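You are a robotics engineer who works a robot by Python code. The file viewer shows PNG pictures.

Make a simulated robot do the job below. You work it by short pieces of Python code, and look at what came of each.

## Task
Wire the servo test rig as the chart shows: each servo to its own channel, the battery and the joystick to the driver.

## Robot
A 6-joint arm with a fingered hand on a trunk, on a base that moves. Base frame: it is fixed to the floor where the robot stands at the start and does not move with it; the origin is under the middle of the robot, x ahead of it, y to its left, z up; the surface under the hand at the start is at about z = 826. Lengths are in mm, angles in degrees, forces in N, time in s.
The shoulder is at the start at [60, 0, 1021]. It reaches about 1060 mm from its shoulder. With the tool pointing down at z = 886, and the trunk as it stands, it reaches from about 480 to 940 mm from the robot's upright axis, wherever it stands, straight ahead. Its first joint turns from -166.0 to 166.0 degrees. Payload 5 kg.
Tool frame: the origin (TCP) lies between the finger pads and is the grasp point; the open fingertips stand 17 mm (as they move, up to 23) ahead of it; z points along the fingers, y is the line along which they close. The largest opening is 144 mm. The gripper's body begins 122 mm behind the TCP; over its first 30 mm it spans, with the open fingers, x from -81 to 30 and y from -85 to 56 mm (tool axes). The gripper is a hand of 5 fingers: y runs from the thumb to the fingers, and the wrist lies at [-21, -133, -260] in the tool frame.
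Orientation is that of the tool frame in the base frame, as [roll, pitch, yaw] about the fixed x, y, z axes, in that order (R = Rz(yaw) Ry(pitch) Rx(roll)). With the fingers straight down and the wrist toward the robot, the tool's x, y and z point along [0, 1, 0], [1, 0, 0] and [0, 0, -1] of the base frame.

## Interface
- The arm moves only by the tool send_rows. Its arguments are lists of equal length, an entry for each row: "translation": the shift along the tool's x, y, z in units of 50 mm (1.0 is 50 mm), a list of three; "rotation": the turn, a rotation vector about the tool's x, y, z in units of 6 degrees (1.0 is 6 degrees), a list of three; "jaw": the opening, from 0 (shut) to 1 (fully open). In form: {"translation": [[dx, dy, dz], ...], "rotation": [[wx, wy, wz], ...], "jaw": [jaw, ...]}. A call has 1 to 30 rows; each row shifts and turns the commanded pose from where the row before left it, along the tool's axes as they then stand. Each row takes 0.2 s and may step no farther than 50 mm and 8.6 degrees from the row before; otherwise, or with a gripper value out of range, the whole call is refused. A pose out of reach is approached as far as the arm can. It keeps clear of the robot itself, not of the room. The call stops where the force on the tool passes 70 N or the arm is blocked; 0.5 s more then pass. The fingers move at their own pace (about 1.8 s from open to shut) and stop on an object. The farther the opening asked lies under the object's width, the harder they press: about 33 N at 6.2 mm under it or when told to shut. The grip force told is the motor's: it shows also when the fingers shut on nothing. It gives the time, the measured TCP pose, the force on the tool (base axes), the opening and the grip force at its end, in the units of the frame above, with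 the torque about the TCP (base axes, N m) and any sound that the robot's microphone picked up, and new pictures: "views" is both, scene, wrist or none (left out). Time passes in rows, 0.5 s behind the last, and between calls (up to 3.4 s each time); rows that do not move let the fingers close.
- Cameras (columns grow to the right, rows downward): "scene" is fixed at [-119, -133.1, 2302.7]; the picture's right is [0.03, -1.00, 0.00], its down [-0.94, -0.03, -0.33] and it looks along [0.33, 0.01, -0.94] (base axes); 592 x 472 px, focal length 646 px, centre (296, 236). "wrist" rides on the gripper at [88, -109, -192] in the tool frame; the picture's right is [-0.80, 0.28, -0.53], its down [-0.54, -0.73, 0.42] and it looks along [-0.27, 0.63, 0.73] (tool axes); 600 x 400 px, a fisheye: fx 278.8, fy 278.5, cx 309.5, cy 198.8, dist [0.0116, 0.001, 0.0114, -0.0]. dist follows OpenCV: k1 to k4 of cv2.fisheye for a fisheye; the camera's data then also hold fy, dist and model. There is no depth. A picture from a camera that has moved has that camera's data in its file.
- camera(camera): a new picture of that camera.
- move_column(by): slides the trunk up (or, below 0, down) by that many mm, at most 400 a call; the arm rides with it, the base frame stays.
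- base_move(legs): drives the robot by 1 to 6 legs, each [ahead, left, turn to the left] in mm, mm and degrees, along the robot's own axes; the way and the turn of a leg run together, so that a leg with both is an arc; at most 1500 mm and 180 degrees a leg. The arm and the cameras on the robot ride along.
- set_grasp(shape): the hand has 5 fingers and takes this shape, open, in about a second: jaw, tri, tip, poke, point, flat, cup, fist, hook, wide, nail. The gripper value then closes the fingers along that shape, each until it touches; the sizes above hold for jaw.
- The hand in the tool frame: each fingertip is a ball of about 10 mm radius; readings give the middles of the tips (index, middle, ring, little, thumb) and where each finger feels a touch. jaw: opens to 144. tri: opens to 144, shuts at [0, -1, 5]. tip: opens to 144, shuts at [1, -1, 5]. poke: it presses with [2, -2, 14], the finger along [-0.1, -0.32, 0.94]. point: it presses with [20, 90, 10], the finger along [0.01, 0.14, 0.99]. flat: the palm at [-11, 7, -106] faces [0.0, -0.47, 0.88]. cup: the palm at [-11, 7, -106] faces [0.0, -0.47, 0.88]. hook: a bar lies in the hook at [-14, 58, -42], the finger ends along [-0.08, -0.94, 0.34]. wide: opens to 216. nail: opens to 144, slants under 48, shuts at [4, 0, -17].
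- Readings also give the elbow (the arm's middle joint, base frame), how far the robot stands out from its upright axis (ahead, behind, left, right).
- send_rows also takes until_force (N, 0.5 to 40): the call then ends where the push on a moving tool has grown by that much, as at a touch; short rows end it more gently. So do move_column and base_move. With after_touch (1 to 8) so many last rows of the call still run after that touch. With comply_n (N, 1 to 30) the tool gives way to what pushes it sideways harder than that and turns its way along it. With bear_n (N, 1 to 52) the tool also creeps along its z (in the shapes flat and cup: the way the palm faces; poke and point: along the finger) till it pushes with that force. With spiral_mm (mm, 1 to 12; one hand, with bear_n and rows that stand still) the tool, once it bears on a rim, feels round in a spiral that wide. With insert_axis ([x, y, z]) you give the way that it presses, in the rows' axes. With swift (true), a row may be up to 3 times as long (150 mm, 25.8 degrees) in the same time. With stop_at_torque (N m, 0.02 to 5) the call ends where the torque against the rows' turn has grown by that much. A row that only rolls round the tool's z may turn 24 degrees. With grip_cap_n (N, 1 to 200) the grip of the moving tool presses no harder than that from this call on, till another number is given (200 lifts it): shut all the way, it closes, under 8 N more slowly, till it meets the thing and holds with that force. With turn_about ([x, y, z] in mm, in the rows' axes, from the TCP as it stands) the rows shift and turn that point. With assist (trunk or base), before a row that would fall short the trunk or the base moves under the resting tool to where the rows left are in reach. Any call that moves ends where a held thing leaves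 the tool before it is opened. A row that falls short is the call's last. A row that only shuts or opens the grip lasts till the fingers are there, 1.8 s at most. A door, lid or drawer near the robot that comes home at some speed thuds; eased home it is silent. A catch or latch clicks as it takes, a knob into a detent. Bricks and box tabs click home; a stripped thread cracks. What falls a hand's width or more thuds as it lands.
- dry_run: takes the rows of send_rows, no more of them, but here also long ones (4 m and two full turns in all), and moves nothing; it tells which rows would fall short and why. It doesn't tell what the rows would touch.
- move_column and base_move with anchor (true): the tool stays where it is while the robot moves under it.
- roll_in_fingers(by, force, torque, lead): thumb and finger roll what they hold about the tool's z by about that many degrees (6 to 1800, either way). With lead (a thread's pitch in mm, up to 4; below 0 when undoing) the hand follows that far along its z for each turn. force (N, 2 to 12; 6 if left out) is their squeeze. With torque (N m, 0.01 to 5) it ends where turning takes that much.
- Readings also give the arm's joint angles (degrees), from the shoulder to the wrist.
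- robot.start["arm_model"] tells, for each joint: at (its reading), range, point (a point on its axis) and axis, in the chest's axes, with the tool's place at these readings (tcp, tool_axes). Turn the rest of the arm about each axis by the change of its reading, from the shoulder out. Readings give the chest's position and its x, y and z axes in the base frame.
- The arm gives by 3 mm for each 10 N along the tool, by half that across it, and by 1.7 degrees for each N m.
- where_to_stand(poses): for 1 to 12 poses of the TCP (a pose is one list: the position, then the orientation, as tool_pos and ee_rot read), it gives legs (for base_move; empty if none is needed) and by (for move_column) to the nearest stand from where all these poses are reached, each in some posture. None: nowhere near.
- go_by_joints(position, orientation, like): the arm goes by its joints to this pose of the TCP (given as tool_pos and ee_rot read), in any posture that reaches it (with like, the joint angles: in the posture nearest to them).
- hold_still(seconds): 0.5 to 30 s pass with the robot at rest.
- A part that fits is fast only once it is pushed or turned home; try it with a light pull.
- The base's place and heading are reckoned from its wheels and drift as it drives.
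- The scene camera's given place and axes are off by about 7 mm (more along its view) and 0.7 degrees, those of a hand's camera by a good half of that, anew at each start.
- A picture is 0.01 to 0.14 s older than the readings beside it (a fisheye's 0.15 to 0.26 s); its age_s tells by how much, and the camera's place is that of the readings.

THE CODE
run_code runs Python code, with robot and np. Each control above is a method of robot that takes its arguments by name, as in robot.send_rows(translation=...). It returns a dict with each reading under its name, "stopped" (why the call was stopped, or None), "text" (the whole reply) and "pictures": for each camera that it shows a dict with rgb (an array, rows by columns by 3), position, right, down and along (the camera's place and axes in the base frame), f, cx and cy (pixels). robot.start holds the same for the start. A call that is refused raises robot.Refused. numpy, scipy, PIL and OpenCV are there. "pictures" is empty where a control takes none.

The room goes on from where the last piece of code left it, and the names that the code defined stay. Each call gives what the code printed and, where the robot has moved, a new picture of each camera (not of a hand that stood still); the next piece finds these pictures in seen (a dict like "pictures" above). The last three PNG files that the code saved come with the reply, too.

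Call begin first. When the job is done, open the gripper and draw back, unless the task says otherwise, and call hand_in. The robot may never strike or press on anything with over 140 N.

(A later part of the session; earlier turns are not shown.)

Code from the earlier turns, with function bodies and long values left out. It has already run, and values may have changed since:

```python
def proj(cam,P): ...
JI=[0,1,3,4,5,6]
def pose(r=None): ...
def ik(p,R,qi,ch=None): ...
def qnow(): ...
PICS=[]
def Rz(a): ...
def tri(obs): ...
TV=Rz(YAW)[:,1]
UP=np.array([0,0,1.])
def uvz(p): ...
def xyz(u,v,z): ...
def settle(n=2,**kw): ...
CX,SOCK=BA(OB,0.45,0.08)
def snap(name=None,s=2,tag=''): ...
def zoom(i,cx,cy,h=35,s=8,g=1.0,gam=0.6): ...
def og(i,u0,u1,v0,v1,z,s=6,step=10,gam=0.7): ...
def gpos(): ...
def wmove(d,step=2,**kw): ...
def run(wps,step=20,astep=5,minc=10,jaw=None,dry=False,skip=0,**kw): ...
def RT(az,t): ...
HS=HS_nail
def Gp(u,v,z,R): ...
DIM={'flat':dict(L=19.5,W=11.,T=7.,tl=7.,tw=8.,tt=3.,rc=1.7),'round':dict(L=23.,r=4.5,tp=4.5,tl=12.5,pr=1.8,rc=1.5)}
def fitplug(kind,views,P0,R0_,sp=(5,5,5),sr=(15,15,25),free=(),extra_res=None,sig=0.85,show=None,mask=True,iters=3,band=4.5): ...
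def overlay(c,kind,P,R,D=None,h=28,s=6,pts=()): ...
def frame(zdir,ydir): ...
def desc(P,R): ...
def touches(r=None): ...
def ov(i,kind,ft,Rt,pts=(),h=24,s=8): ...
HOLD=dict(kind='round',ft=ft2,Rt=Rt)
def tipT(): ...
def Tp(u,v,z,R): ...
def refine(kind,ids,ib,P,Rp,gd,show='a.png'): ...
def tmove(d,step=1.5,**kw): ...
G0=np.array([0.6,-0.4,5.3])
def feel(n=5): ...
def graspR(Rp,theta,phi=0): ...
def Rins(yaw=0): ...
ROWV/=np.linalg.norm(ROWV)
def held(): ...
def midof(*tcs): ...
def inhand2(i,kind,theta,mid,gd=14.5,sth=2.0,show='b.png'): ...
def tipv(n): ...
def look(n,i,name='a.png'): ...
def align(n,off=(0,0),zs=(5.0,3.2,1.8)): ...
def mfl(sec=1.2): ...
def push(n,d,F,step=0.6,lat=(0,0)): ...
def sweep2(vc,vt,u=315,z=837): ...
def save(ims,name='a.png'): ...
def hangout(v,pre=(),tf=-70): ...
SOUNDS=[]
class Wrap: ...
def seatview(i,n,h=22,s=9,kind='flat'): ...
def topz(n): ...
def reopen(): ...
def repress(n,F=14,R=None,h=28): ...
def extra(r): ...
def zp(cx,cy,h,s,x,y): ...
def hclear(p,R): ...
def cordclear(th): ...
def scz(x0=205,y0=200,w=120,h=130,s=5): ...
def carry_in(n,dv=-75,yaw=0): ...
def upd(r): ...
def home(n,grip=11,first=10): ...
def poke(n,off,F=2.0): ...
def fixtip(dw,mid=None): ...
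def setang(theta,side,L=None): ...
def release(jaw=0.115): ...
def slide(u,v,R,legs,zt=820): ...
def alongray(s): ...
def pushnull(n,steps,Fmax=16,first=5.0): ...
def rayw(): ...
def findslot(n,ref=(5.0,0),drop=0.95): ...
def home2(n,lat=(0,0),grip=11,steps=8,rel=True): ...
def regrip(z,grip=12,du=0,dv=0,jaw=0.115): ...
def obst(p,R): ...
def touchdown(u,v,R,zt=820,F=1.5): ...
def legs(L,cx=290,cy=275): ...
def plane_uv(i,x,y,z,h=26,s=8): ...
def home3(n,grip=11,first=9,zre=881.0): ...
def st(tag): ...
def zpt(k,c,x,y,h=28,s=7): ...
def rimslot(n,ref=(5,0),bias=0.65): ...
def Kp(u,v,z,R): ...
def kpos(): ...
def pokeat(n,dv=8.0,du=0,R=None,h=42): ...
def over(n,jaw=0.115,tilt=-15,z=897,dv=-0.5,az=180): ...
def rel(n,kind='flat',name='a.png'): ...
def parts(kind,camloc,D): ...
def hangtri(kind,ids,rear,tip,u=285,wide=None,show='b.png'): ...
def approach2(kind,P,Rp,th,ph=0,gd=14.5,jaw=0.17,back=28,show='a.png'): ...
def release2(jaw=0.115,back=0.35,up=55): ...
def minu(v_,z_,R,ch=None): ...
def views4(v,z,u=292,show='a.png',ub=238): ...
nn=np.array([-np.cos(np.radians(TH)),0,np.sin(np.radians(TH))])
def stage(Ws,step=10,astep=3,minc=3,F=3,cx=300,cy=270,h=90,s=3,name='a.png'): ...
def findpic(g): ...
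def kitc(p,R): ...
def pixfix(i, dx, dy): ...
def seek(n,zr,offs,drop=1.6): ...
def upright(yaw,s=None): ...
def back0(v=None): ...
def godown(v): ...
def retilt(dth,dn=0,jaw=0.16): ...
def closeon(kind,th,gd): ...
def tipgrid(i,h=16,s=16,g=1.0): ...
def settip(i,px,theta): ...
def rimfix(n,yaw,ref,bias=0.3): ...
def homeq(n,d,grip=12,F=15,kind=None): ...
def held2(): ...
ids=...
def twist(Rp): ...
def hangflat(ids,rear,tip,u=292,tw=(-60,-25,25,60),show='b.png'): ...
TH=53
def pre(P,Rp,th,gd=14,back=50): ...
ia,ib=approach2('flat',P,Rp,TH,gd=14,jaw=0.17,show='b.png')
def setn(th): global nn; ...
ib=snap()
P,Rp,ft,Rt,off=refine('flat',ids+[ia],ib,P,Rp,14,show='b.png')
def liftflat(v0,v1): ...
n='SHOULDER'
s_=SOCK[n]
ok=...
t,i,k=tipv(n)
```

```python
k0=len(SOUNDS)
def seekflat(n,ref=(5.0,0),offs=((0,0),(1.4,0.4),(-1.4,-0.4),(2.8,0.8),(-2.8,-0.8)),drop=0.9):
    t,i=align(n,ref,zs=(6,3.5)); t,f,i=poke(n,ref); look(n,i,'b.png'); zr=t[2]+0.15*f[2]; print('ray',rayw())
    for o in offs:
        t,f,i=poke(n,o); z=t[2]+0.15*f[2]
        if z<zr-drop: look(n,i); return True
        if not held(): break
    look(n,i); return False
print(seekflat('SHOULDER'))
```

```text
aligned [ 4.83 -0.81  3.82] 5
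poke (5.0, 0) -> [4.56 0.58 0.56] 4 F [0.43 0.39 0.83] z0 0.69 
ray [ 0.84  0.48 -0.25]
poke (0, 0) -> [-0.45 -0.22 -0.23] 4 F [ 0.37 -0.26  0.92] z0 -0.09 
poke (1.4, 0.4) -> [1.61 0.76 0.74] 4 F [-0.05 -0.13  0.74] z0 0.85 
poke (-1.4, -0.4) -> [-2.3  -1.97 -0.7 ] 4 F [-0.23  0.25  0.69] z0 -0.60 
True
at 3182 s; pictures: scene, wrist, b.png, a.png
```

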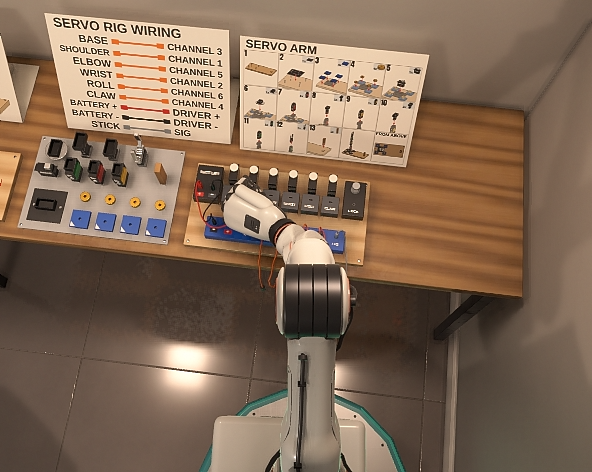

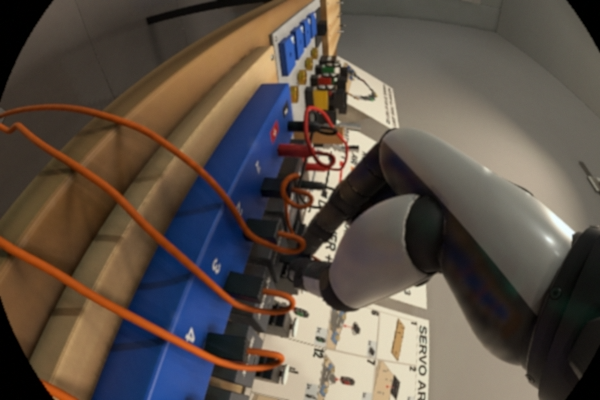

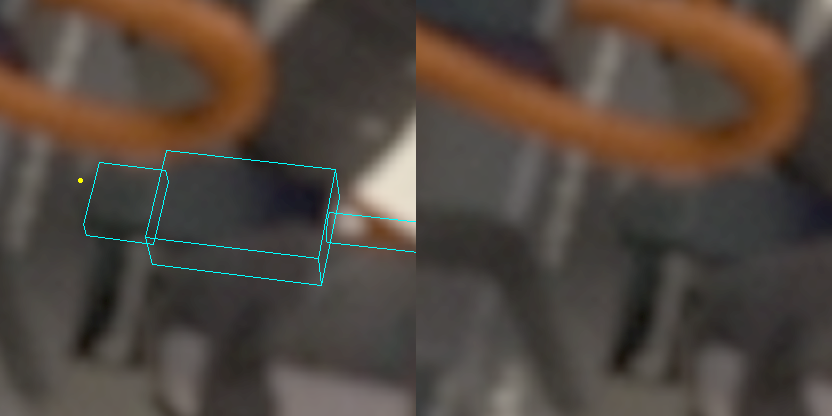

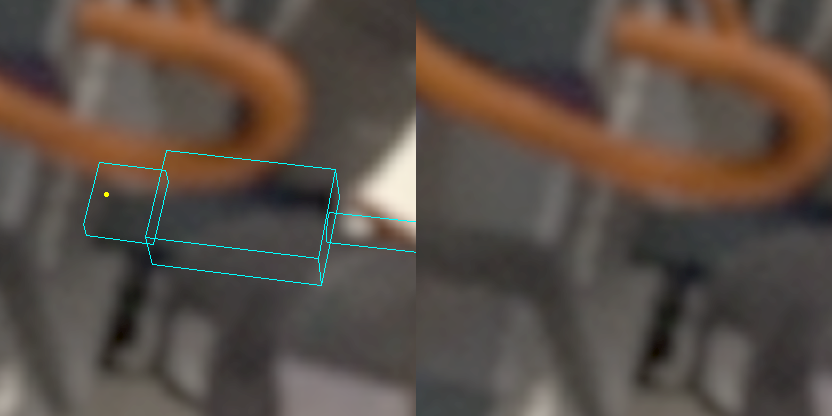

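```python
wmove([0.4,0.4,0],step=0.5); ok=homeq('SHOULDER',11,grip=11,F=13); print(ok); t,i,k=tipv('SHOULDER'); print(t); look('SHOULDER',i,'b.png')
```

```text
>> stopped in row 8: force
push [472.64  45.71 880.18] [-0.91  0.33  1.33] [2.2, 5.1, 4.6] [1.1, -7.0, 4.2] []
push [471.18  46.   879.06] [-1.58  0.12  5.37] [1.6, 5.2, 4.8] [1.6, -7.4, 3.7] []
rel [-1.81 -0.49 14.8 ] 3 w 5.8
False
[-2.26 -1.07 -7.58]
at 3192 s; pictures: scene, wrist, a.png, b.png
```

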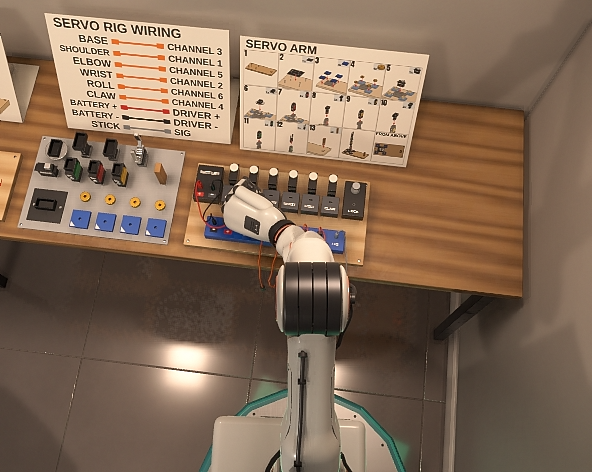

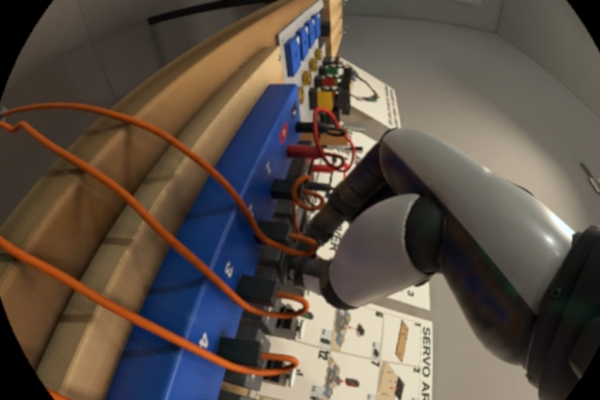

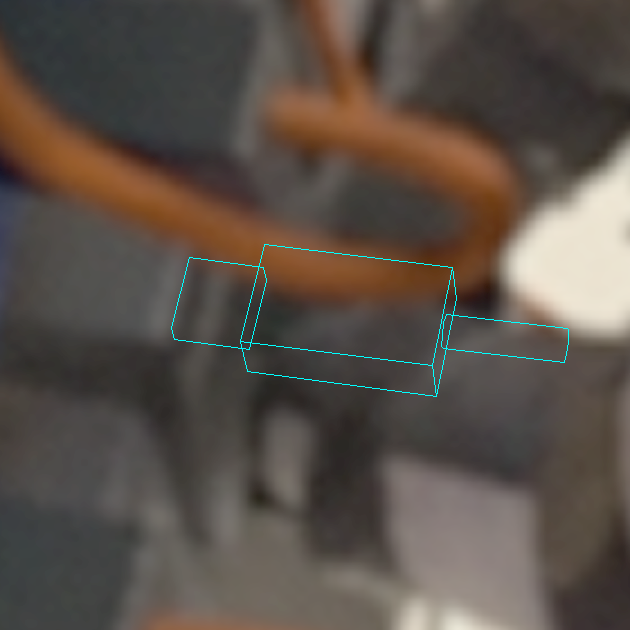

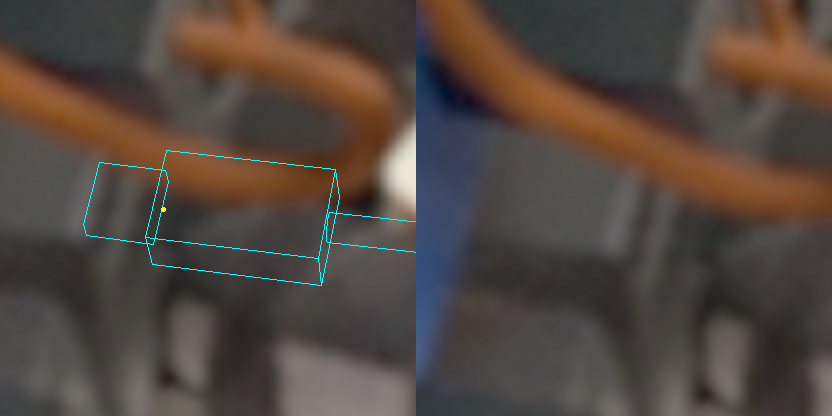

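```python
r=wmove([0.3,0,-4.5],step=1.5,until_force=12); st('push'); rel('SHOULDER')
```

```text
push [470.5   45.74 875.36] [-1.72  0.29  8.83] [1.9, 5.6, 5.1] [0.7, -8.4, 5.4] []
rel [-2.05  0.38 12.3 ] 4 w 5.8
at 3193 s; pictures: scene, wrist, a.png
```

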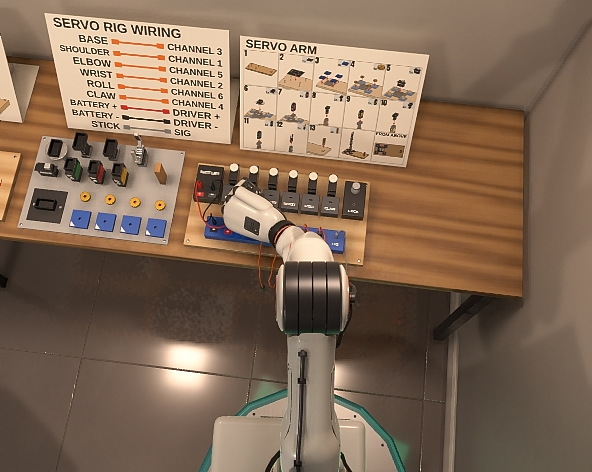

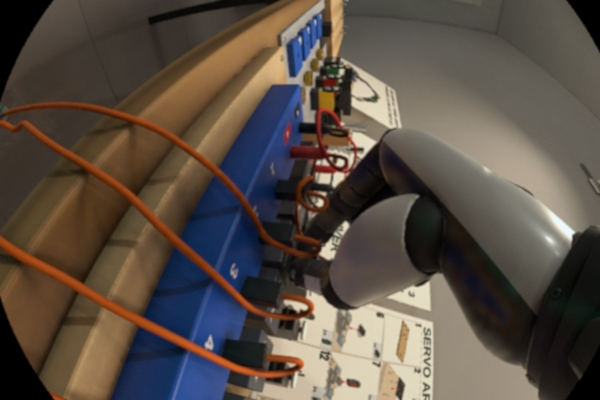

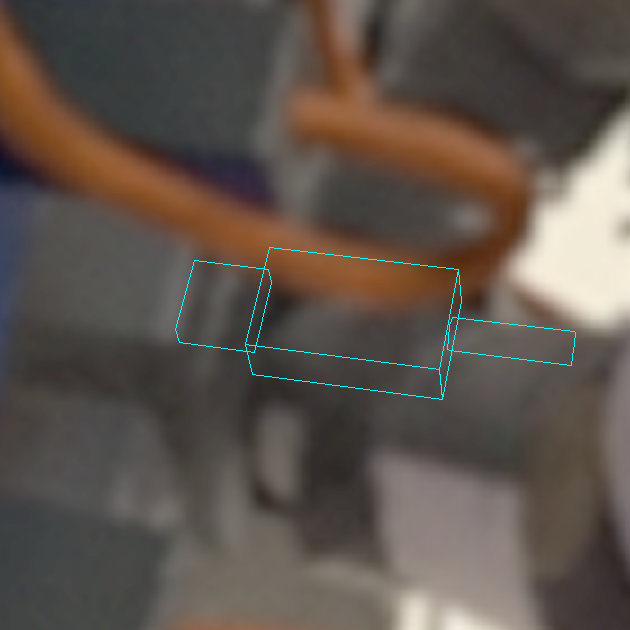

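```python
ok=release2(jaw=0.125,back=0.5,up=35); print(ok,SOUNDS[k0:])
def inspect2(n,kind='flat'):
    s_=SOCK[n]; ims=[]; ids=[]
    for w in (Gp(s_[0]-10,s_[1]+45,955,RT(183,-35)),Gp(s_[0]-5,s_[1]-40,955,RT(183,-35))):
        run([w],minc=3); settle(2); i=snap(); ids.append(i); Pn,k=seatview(i,n); c=np.round(proj(PICS[i],Pn+[0,0,8])).astype(int)
        ims+=[overlay(PICS[i],kind,Pn,frame(-UP,ROWV),h=20,s=10),zoom(i,c[0],c[1],20,10)]
    save(ims,'a.png'); return ids
if ok: ids2=inspect2('SHOULDER'); save([og(ids2[0],360,520,-60,130,864,5)],'b.png')
```

```text
True []
at 3211 s; pictures: scene, wrist, a.png, b.png
```

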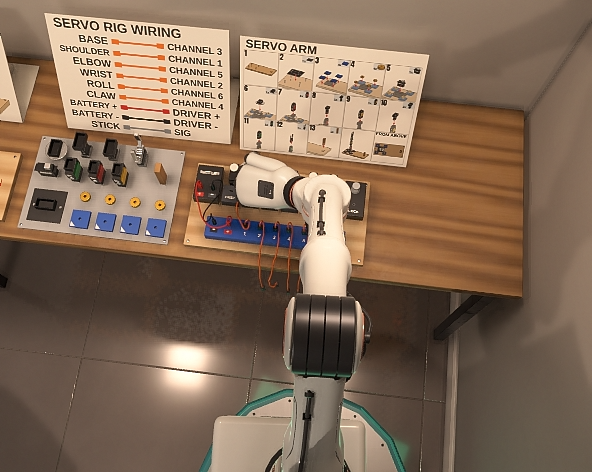

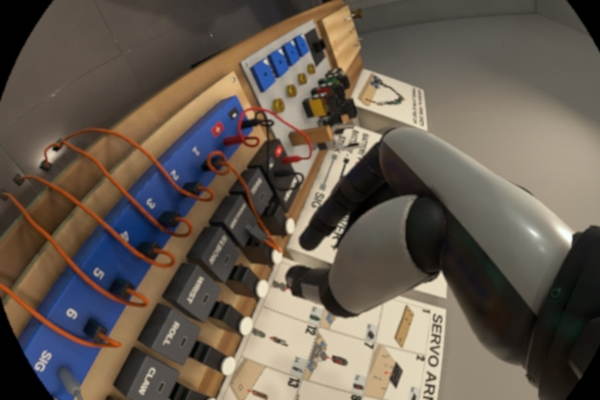

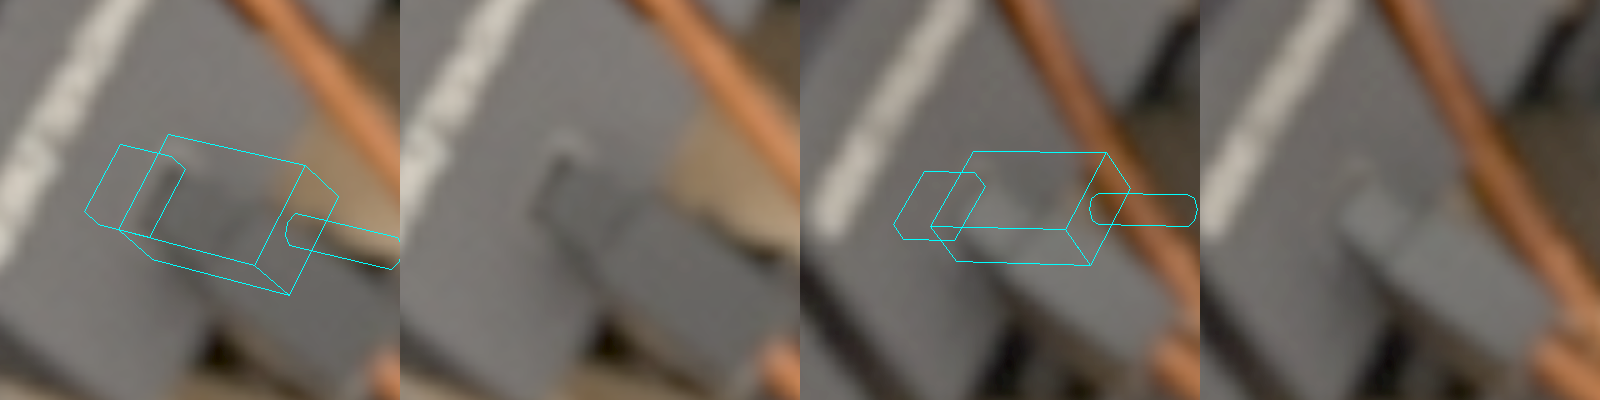

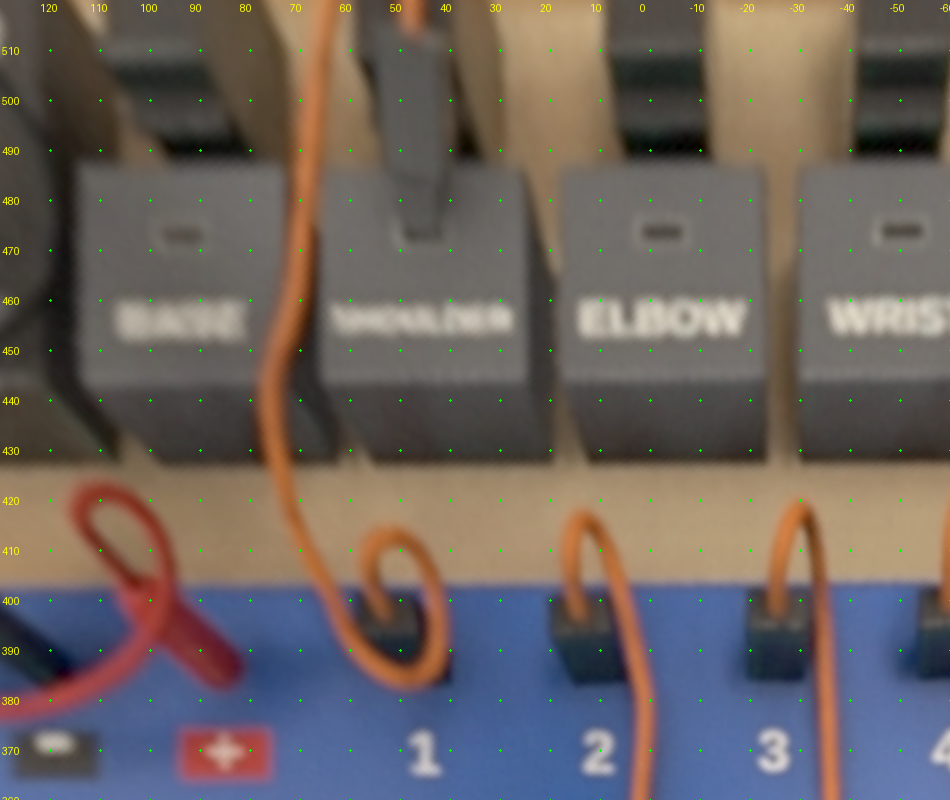

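```python
s_=SOCK['SHOULDER']; ids3=[]
for w in (Gp(505,10,935,RT(183,-12)),Gp(520,60,935,RT(183,-12)),Gp(505,110,940,RT(183,-12))):
    run([w],minc=3); settle(2); ids3.append(snap())
ims=[]
for i in ids3:
    c=np.round(proj(PICS[i],xyz(487,46,875))).astype(int); print(c); ims.append(zoom(i,c[0],c[1],30,10))
save(ims)
```

```text
[267 229]
[233 260]
[221 312]
at 3217 s; pictures: scene, wrist, a.png
```

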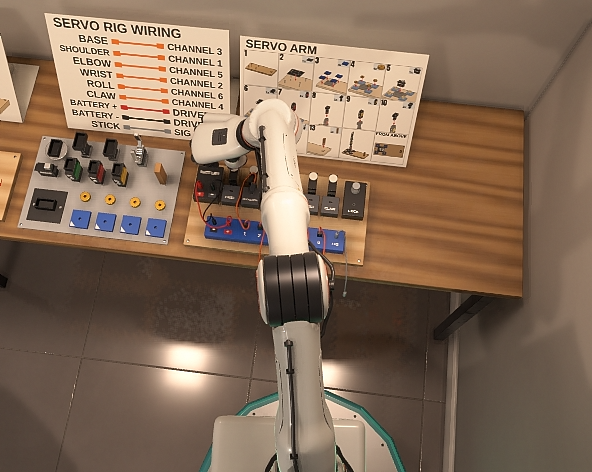

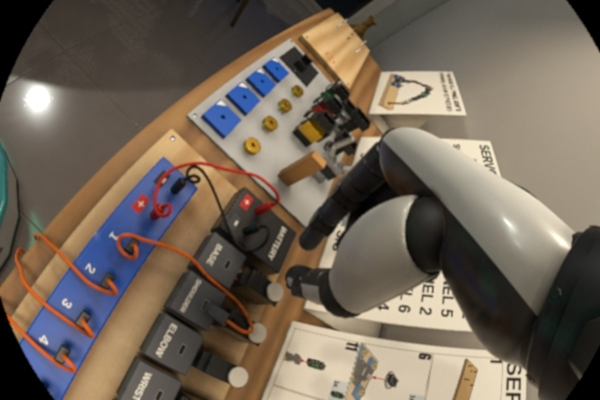

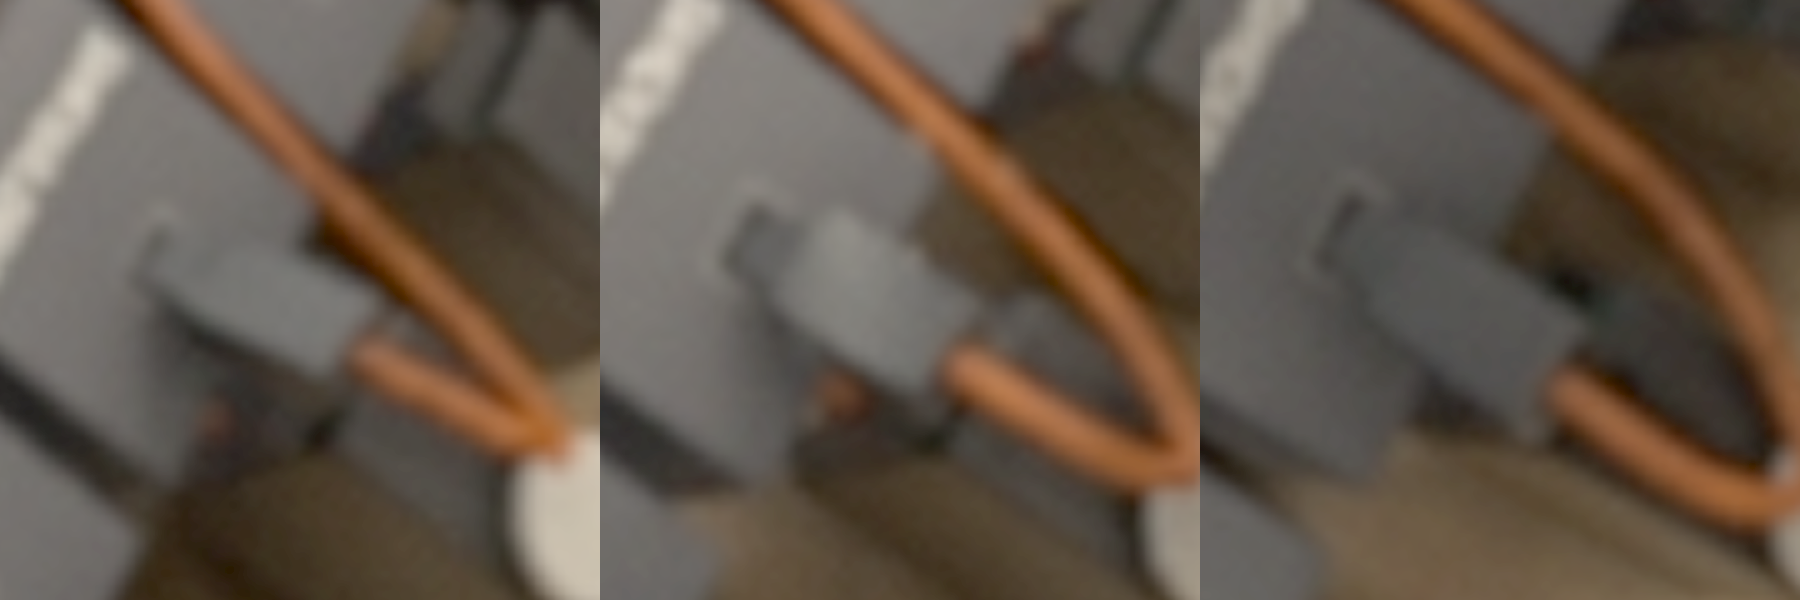

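```python
cs=[(267,229),(233,260),(221,312)]
def T3(pts): 
    Pq,e=tri([(PICS[i],*zp(c[0],c[1],30,10,*p)) for i,c,p in zip(ids3,cs,pts) if p]); print(uvz(Pq),e); return Pq
A_=T3([(358,352),(355,362),(358,385)]); B_=T3([(155,258),(145,238),(140,230)])
cl=T3([(382,298),None,(385,322)]); cr=T3([(330,375),None,(325,425)])
ax=(B_-A_)/np.linalg.norm(B_-A_); print(uvz(ax),np.linalg.norm(B_-A_))
P0=A_+ax*19; Rp0=frame(ax,TV)
P,Rp,D,e=fitplug('flat',ids3,P0,Rp0,sp=(1,1,1),sr=(4,4,10),show='b.png'); print(desc(P,Rp),e)
save([overlay(PICS[i],'flat',P0,Rp0,h=26,s=10) for i in ids3],'a.png')
```

```text
[491.1   40.47 883.54] [0.3, 0.1, 0.2]
[473.76  46.17 862.3 ] [0.6, 0.3, 0.4]
[490.04  46.56 885.07] [0.2, 0.2]
[489.3   35.42 884.49] [0.0, 0.0]
[-0.62  0.2  -0.76] 27.99759493246331
front [478.39  44.03 869.38] axis [-0.68  0.17 -0.71] wide [0.04 0.98 0.2 ] 8.455294198671023
at 3217 s; pictures: b.png, a.png
```

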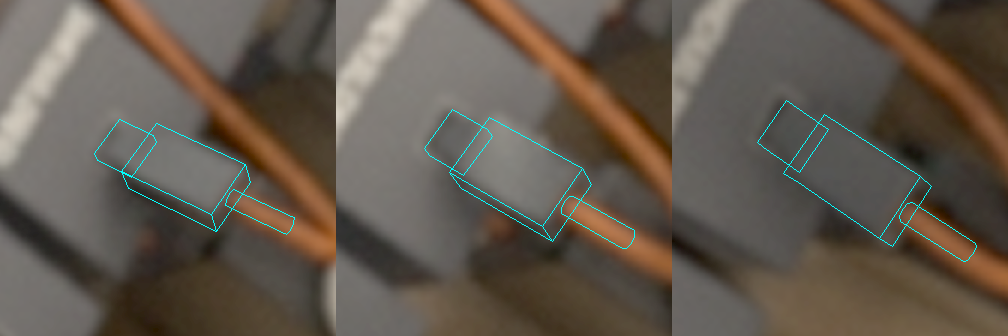

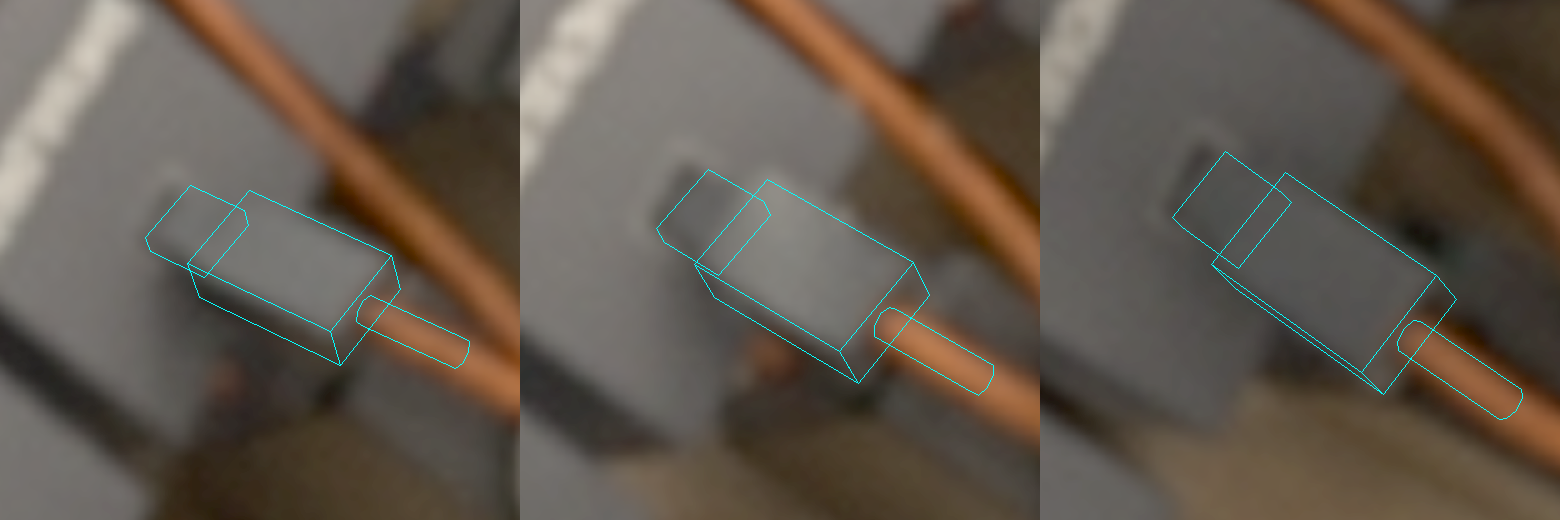

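```python
def curve3(ia,pa,ib,pb):
    pb=np.array(pb,float); tt=np.linspace(0,len(pb)-1,300); PB=np.c_[np.interp(tt,range(len(pb)),pb[:,0]),np.interp(tt,range(len(pb)),pb[:,1])]; out=[]
    for a in pa:
        best=min((tri([(PICS[ia],*a),(PICS[ib],*b)]) for b in PB),key=lambda r:sum(np.linalg.norm(proj(PICS[k],r[0])-x) for k,x in ((ia,a),)))
        out.append(uvz(best[0])); print(out[-1].round(1),best[1])
    return out
cv_=curve3(ids3[0],[zp(*cs[0],30,10,*p) for p in [(250,110),(350,220),(450,320),(540,415)]],ids3[2],[zp(*cs[2],30,10,*p) for p in [(200,0),(300,65),(400,135),(480,215),(540,310),(590,420)]])
for th in (30,35,40):
    R=graspR(Rp,th,0); g=P-Rp[:,2]*14; p=g-R@G0; q,e=ik(p,R,qnow()); print(th,uvz(g),uvz(R[:,2]),q[JI].round(),round(e),obst(p,R)); print(uvz(HS[:3,:3]@R.T+p).round())
```

```text
[475.   68.8 863.5] [0.0, 0.0]
[494.7  70.3 858.4] [0.0, 0.0]
[507.7  62.7 867.5] [0.0, 0.0]
[513.8  49.1 884.4] [0.2, 0.3]
30 [487.95  41.66 879.33] [-0.22  0.27 -0.94] [  5.  67.  55. -98. -91. 105.] 0 {'knob': (134, 18), 'servos': (-4, 0), 'box': (148, 7), 'board': (27, 1), 'chart': (84, 14)}
[[490.  58. 884.]
 [487.  24. 876.]
 [494.  67. 907.]]
35 [487.95  41.66 879.33] [-0.14  0.27 -0.95] [  5.  62.  63. -99. -84.  95.] 0 {'knob': (137, 17), 'servos': (-4, 0), 'box': (149, 7), 'board': (27, 1), 'chart': (93, 14)}
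[[490.  58. 884.]
 [487.  24. 876.]
 [492.  66. 907.]]
40 [487.95  41.66 879.33] [-0.05  0.27 -0.96] [  5.  58.  71. -98. -77.  86.] 0 {'knob': (140, 17), 'servos': (-4, 0), 'box': (149, 7), 'board': (27, 1), 'chart': (101, 14)}
[[490.  58. 884.]
 [487.  24. 876.]
 [490.  67. 907.]]
at 3217 s; pictures: none, as the robot has not moved
```

```python
TH=38; setn(TH); GD=15; R=graspR(Rp,TH,0); g=P-Rp[:,2]*GD; p=g-R@G0
run([(p-R[:,2]*45,R)],jaw=0.15,minc=3); settle(2); ia=snap()
r=run([(p-R[:,2]*12,R)],step=4,minc=-30,until_force=2.5); settle(2); ib=snap()
P,Rp,ft,Rt,off=refine('flat',ids3+[ia],ib,P,Rp,GD,show='b.png')
r=tmove(off-[0,0,1.0],step=1.5,until_force=2.5); settle(3); print(r['stopped'],touches(),mfl(0.5)); ib=snap()
P,Rp,ft,Rt,off=refine('flat',ids3+[ia],ib,P,Rp,GD)
```

```text
front [477.85  43.23 871.07] axis [-0.67  0.17 -0.73] wide [0.07 0.98 0.16] err 9.2
grip point off [-0.65 -0.    8.85] axis [ 0.6  -0.13  0.79] wide [0.02 0.99 0.15] err 9.1
None None [ 0.13 -0.1   0.15]
front [477.98  43.26 870.41] axis [-0.67  0.16 -0.72] wide [0.09 0.99 0.13] err 9.0
grip point off [0.75 0.15 2.12] axis [ 0.61 -0.13  0.78] wide [0.02 0.99 0.15] err 8.8
at 3224 s; pictures: scene, wrist, b.png, a.png
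```

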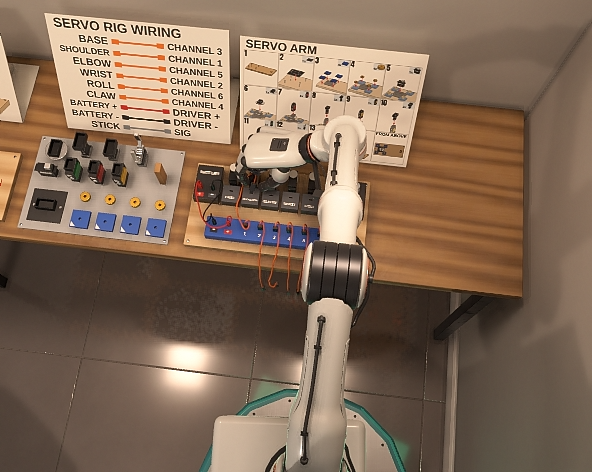

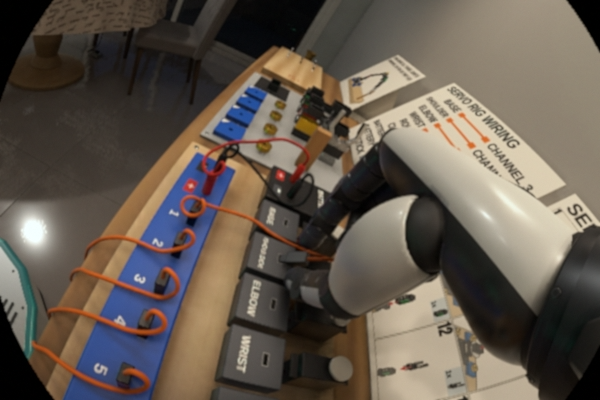

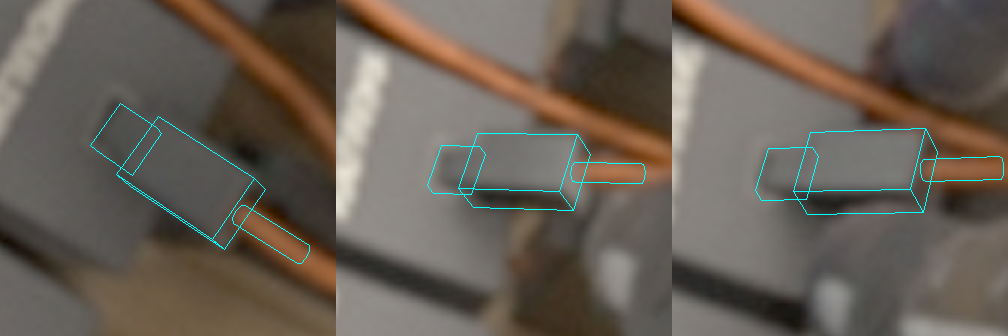

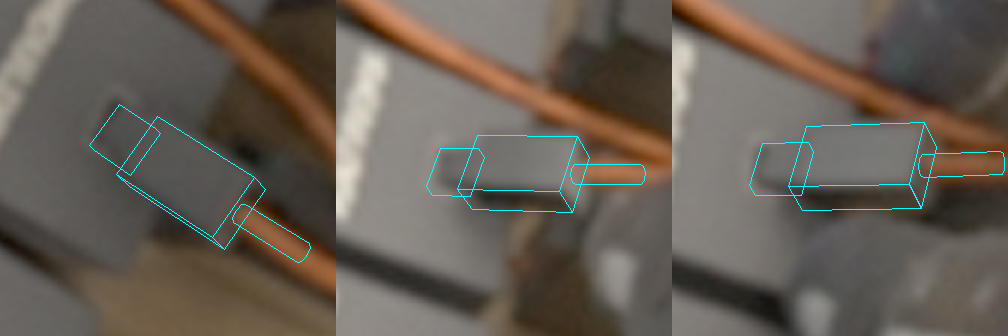

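```python
r=tmove(off*0.9,step=1,until_force=2.5); settle(3); print(r['stopped'],touches(),mfl(0.5))
tc,i=closeon('flat',TH,GD); print(mfl(0.5))
```

```text
None None [0.06 0.18 0.2 ]
touch [ 0.9   4.97  6.47 -0.07 -6.67  3.75] tips [  0.3  12.6   5.8  -0.4 -17.4   4.1] rel [ 0.6  -7.62  0.67  0.33 10.72 -0.35] w 7.6 g 7.1
n off 0.7
in hand: theta 37.1 side -5.5 gd 15.2 wide [0.   0.99 0.12] tip [13.8  -3.39 23.55] err 19.4
[0.28 0.71 0.43]
at 3231 s; pictures: scene, wrist, a.png
```

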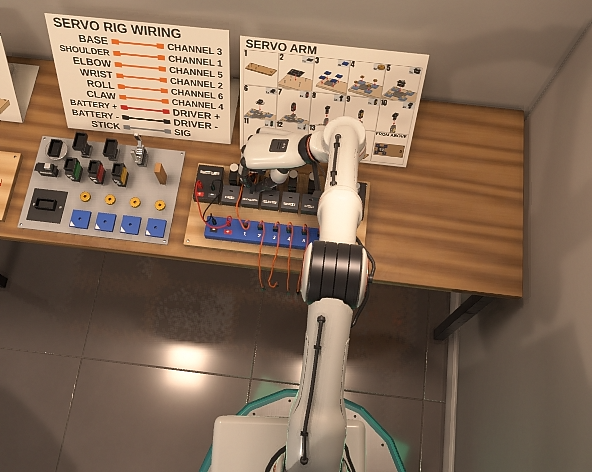

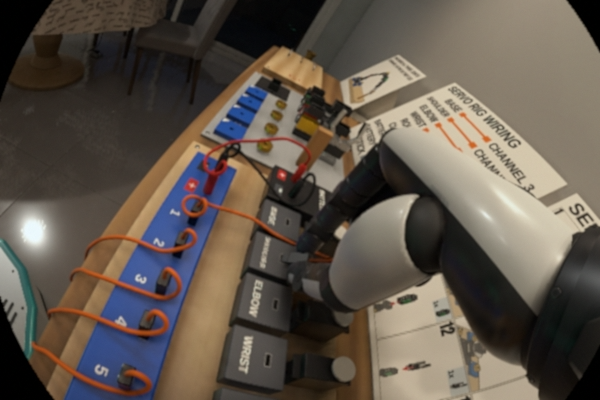

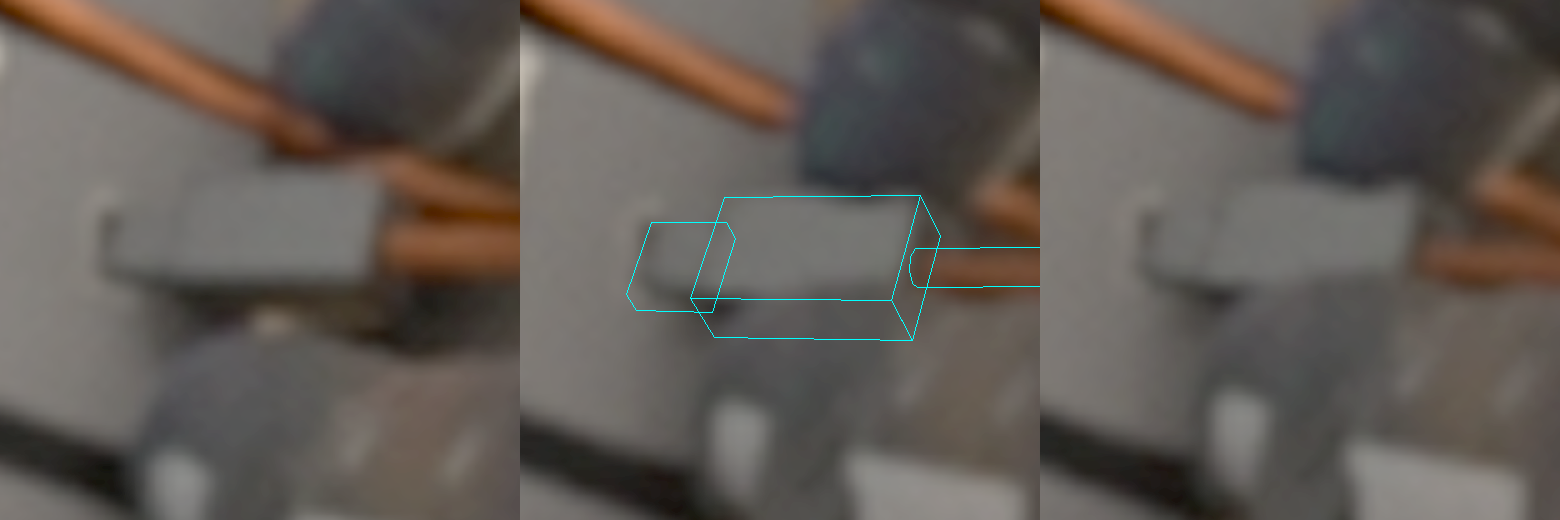

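```python
r=wmove([3,0,8],step=1.5,until_force=3); print(r['stopped'],touches()); s_=SOCK['SHOULDER']
ok=stage([[Tp(s_[0]+4,s_[1],s_[2]+25,pose()[1]),Tp(s_[0]-5,s_[1],s_[2]+35,Rins(0))],[Tp(s_[0]+5,s_[1]-10,s_[2]+80,Rins(0))]],h=80,s=4,cx=280,cy=250,minc=-20,step=8,name='b.png')
tc2=feel(3); i=snap(); save([ov(i,'flat',HOLD['ft'],HOLD['Rt'],h=26,s=10),zoom(i,297,260,26,10)])
```

```text
None [[1.4, 5.5, 6.0], None, None, None, [0.9, -6.8, 3.8]]
[470.  51. 922.] [ 0.3 -1.3  0.1] None
[478.  34. 968.] [-0.8 -0.1 -0.1] None
touch [ 0.47  4.97  5.73  1.17 -7.07  4.2 ] tips [  0.3  12.6   5.8   1.  -15.4   4. ] rel [ 0.17 -7.63 -0.07  0.17  8.33  0.2 ] w 8.0 g 7.5
at 3241 s; pictures: scene, wrist, b.png, a.png
```

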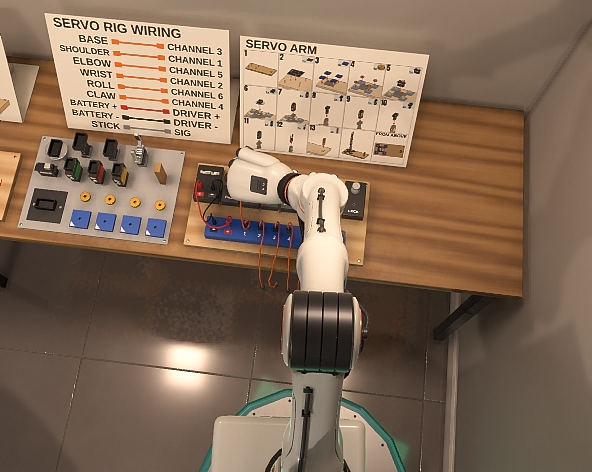

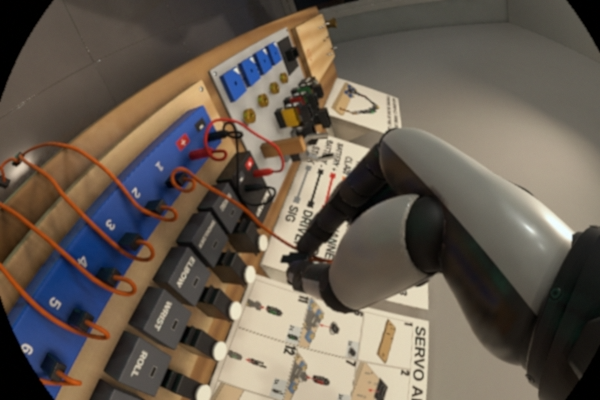

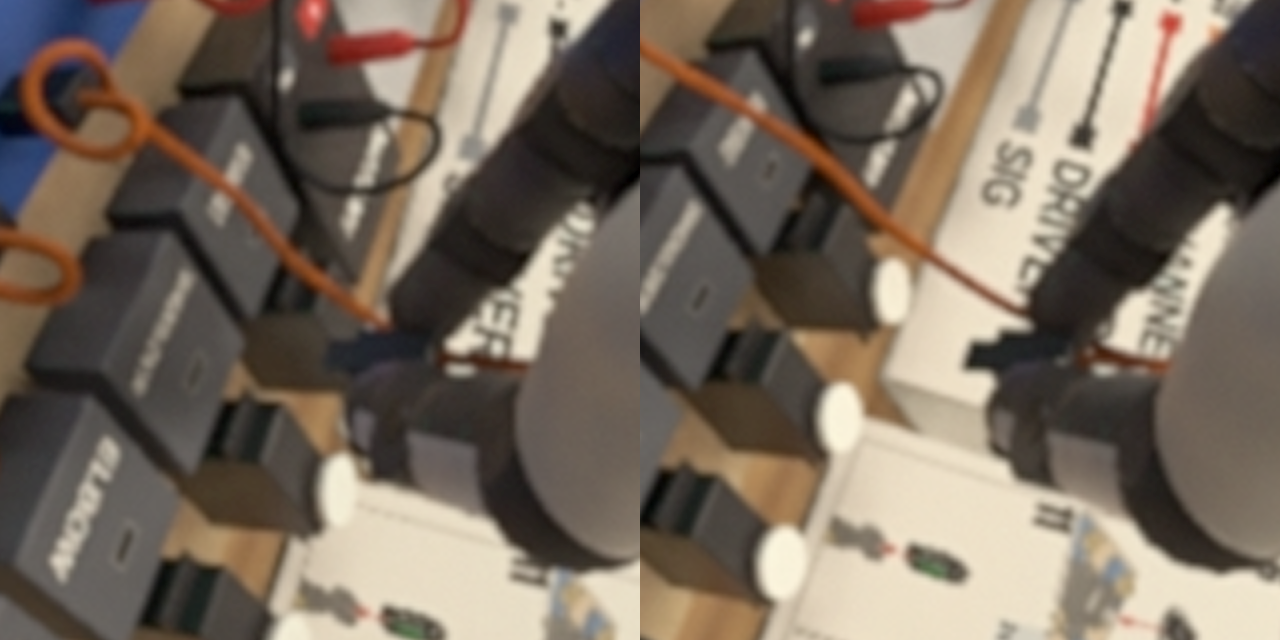

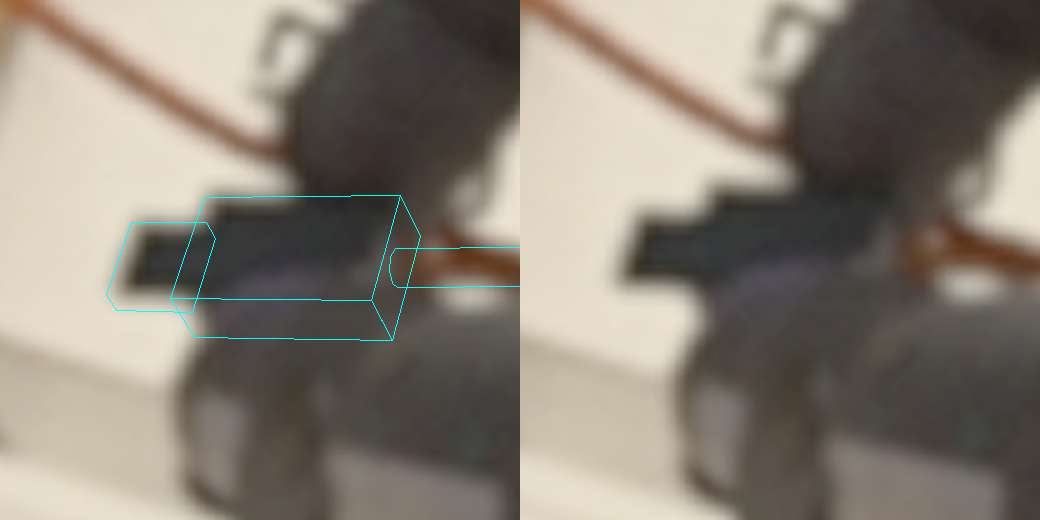

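```python
inhand2(i,'flat',37,midof(tc2),gd=15,show='c.png'); n='SHOULDER'; s_=SOCK[n]; k0=len(SOUNDS)
ok=stage([[Tp(s_[0]+3,s_[1],s_[2]+9,Rins(0))]],minc=-20,step=8,name='b.png')
zr=rimfix(n,0,(5,0),bias=0.65)
t,f,i=poke(n,(0,0)); look(n,i)
```

```text
in hand: theta 37.8 side -5.6 gd 14.6 wide [0.01 0.99 0.12] tip [14.16 -3.14 22.59] err 16.9
[476.  49. 892.] [-0.3 -0.2  0.2] None
aligned [4.54 0.54 3.64] 9
poke (5, 0) -> [ 5.12 -0.39  0.67] 8 F [-0.25  0.13  1.31] z0 0.87 
ray [ 0.72  0.53 -0.45] s 0.5
theta 36.6 side -4.8 gd 14.8 tip [14.01 -2.94 23.01]
turn 5.0
[0.22 0.09 0.35] [[1.0, 4.8, 4.9], None, None, None, [0.5, -7.6, 3.6]]
poke (0, 0) -> [ 0.29 -0.45 -1.01] 7 F [-0.08  0.51  0.56] z0 -0.92
at 3259 s; pictures: scene, wrist, c.png, b.png, a.png
```

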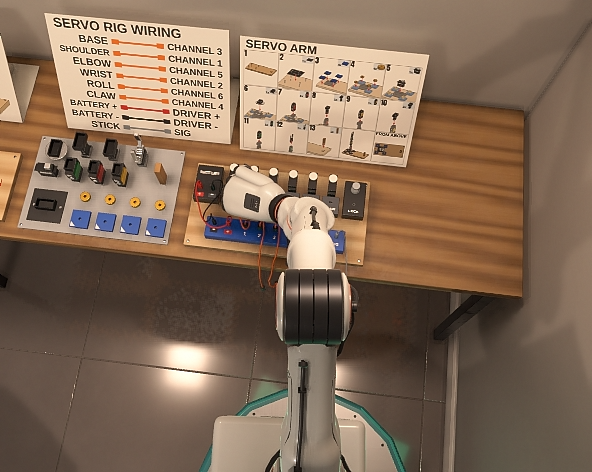

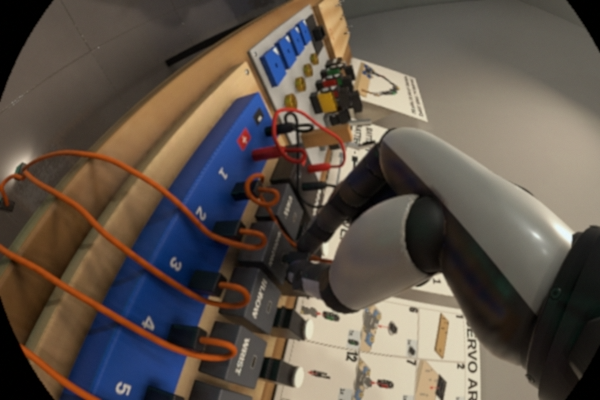

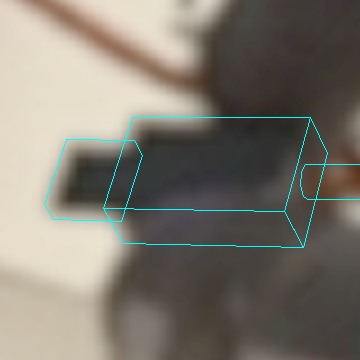

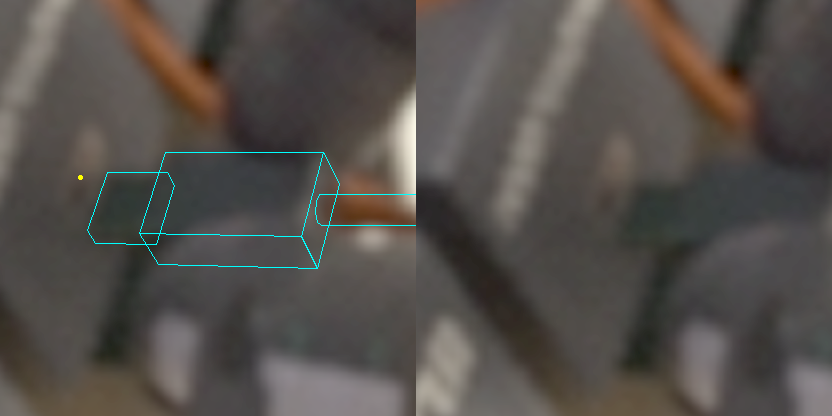

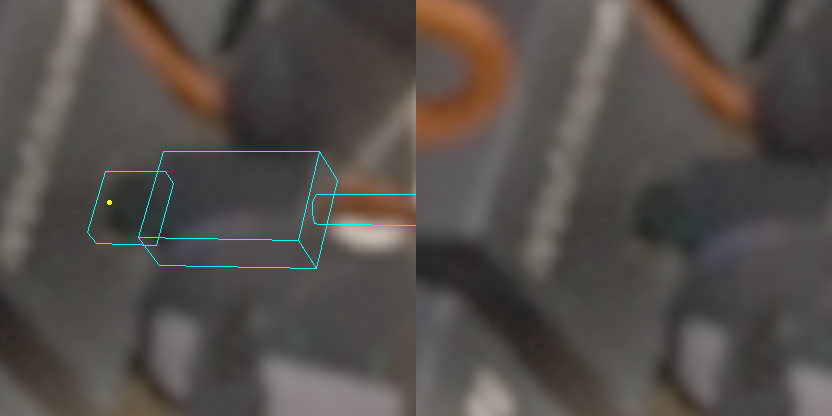

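```python
def fixtip(dw,mid=None):
    p,R=pose(); tip=tipT()+R.T@xyz(*dw); mid=HOLD['mid'] if mid is None else mid
    a=(tip-mid)/np.linalg.norm(tip-mid); Rt=frame(a,HOLD['Rt'][:,1]); HOLD.update(Rt=Rt,ft=tip-a*DIM[HOLD['kind']]['tl'])
    print('theta %.1f side %.1f'%(np.degrees(np.arctan2(a[0],a[2])),np.degrees(np.arcsin(a[1]))),'gd %.1f'%((HOLD['ft']-mid)@a),'tip',tipT())
HOLD['Rt']=frame(HOLD['Rt'][:,2],np.array([0.015,0.99,0.11])); upright(0)
settle(1,jaw=0,grip_cap_n=11); t,f,i=push(n,5,9,step=1.0); look(n,i)
```

```text
turn 4.2
[-0.38  0.27  1.81] [[1.4, 5.0, 5.0], None, None, None, [-0.2, -7.1, 4.5]]
push 5 9 -> [ 0.96 -0.43 -3.58] 8 F [-0.64  1.06  6.45] free [0.9, 5.5, 5.4] [-0.2, -5.4, 4.1]
at 3263 s; pictures: scene, wrist, a.png
```

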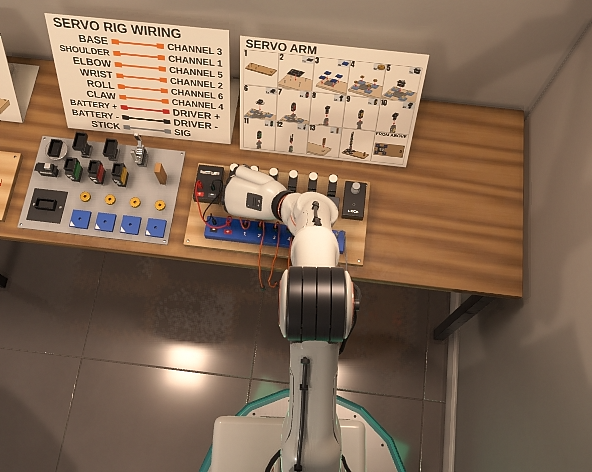

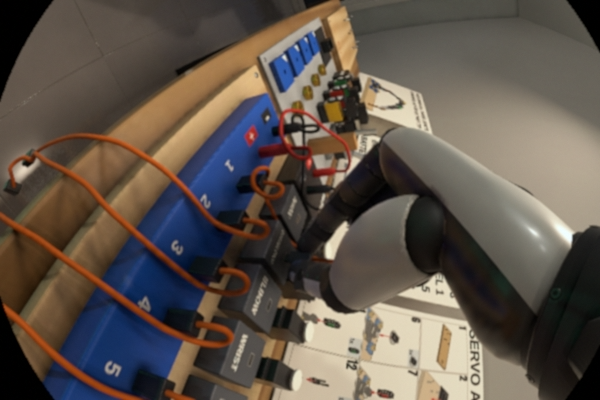

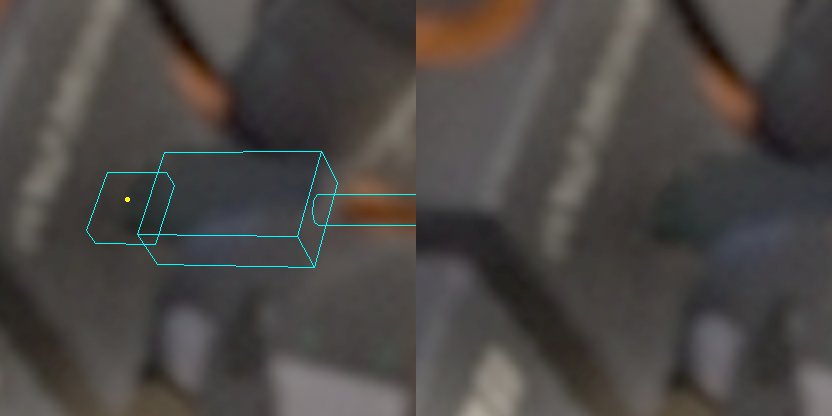

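```python
t,f,i=push(n,6.5,10,step=1.5,lat=(-0.2,0.3)); look(n,i); print(SOUNDS[k0:],gpos())
```

```text
>> heard: snap
push 6.5 10 -> [ 0.93 -0.21 -9.07] 8 F [-1.74  0.95  8.59] free [1.0, 4.3, 5.5] [0.4, -6.9, 5.1]
[(3264.7, 'heard: snap')] [473.98  46.87 876.47]
at 3266 s; pictures: scene, wrist, a.png
```

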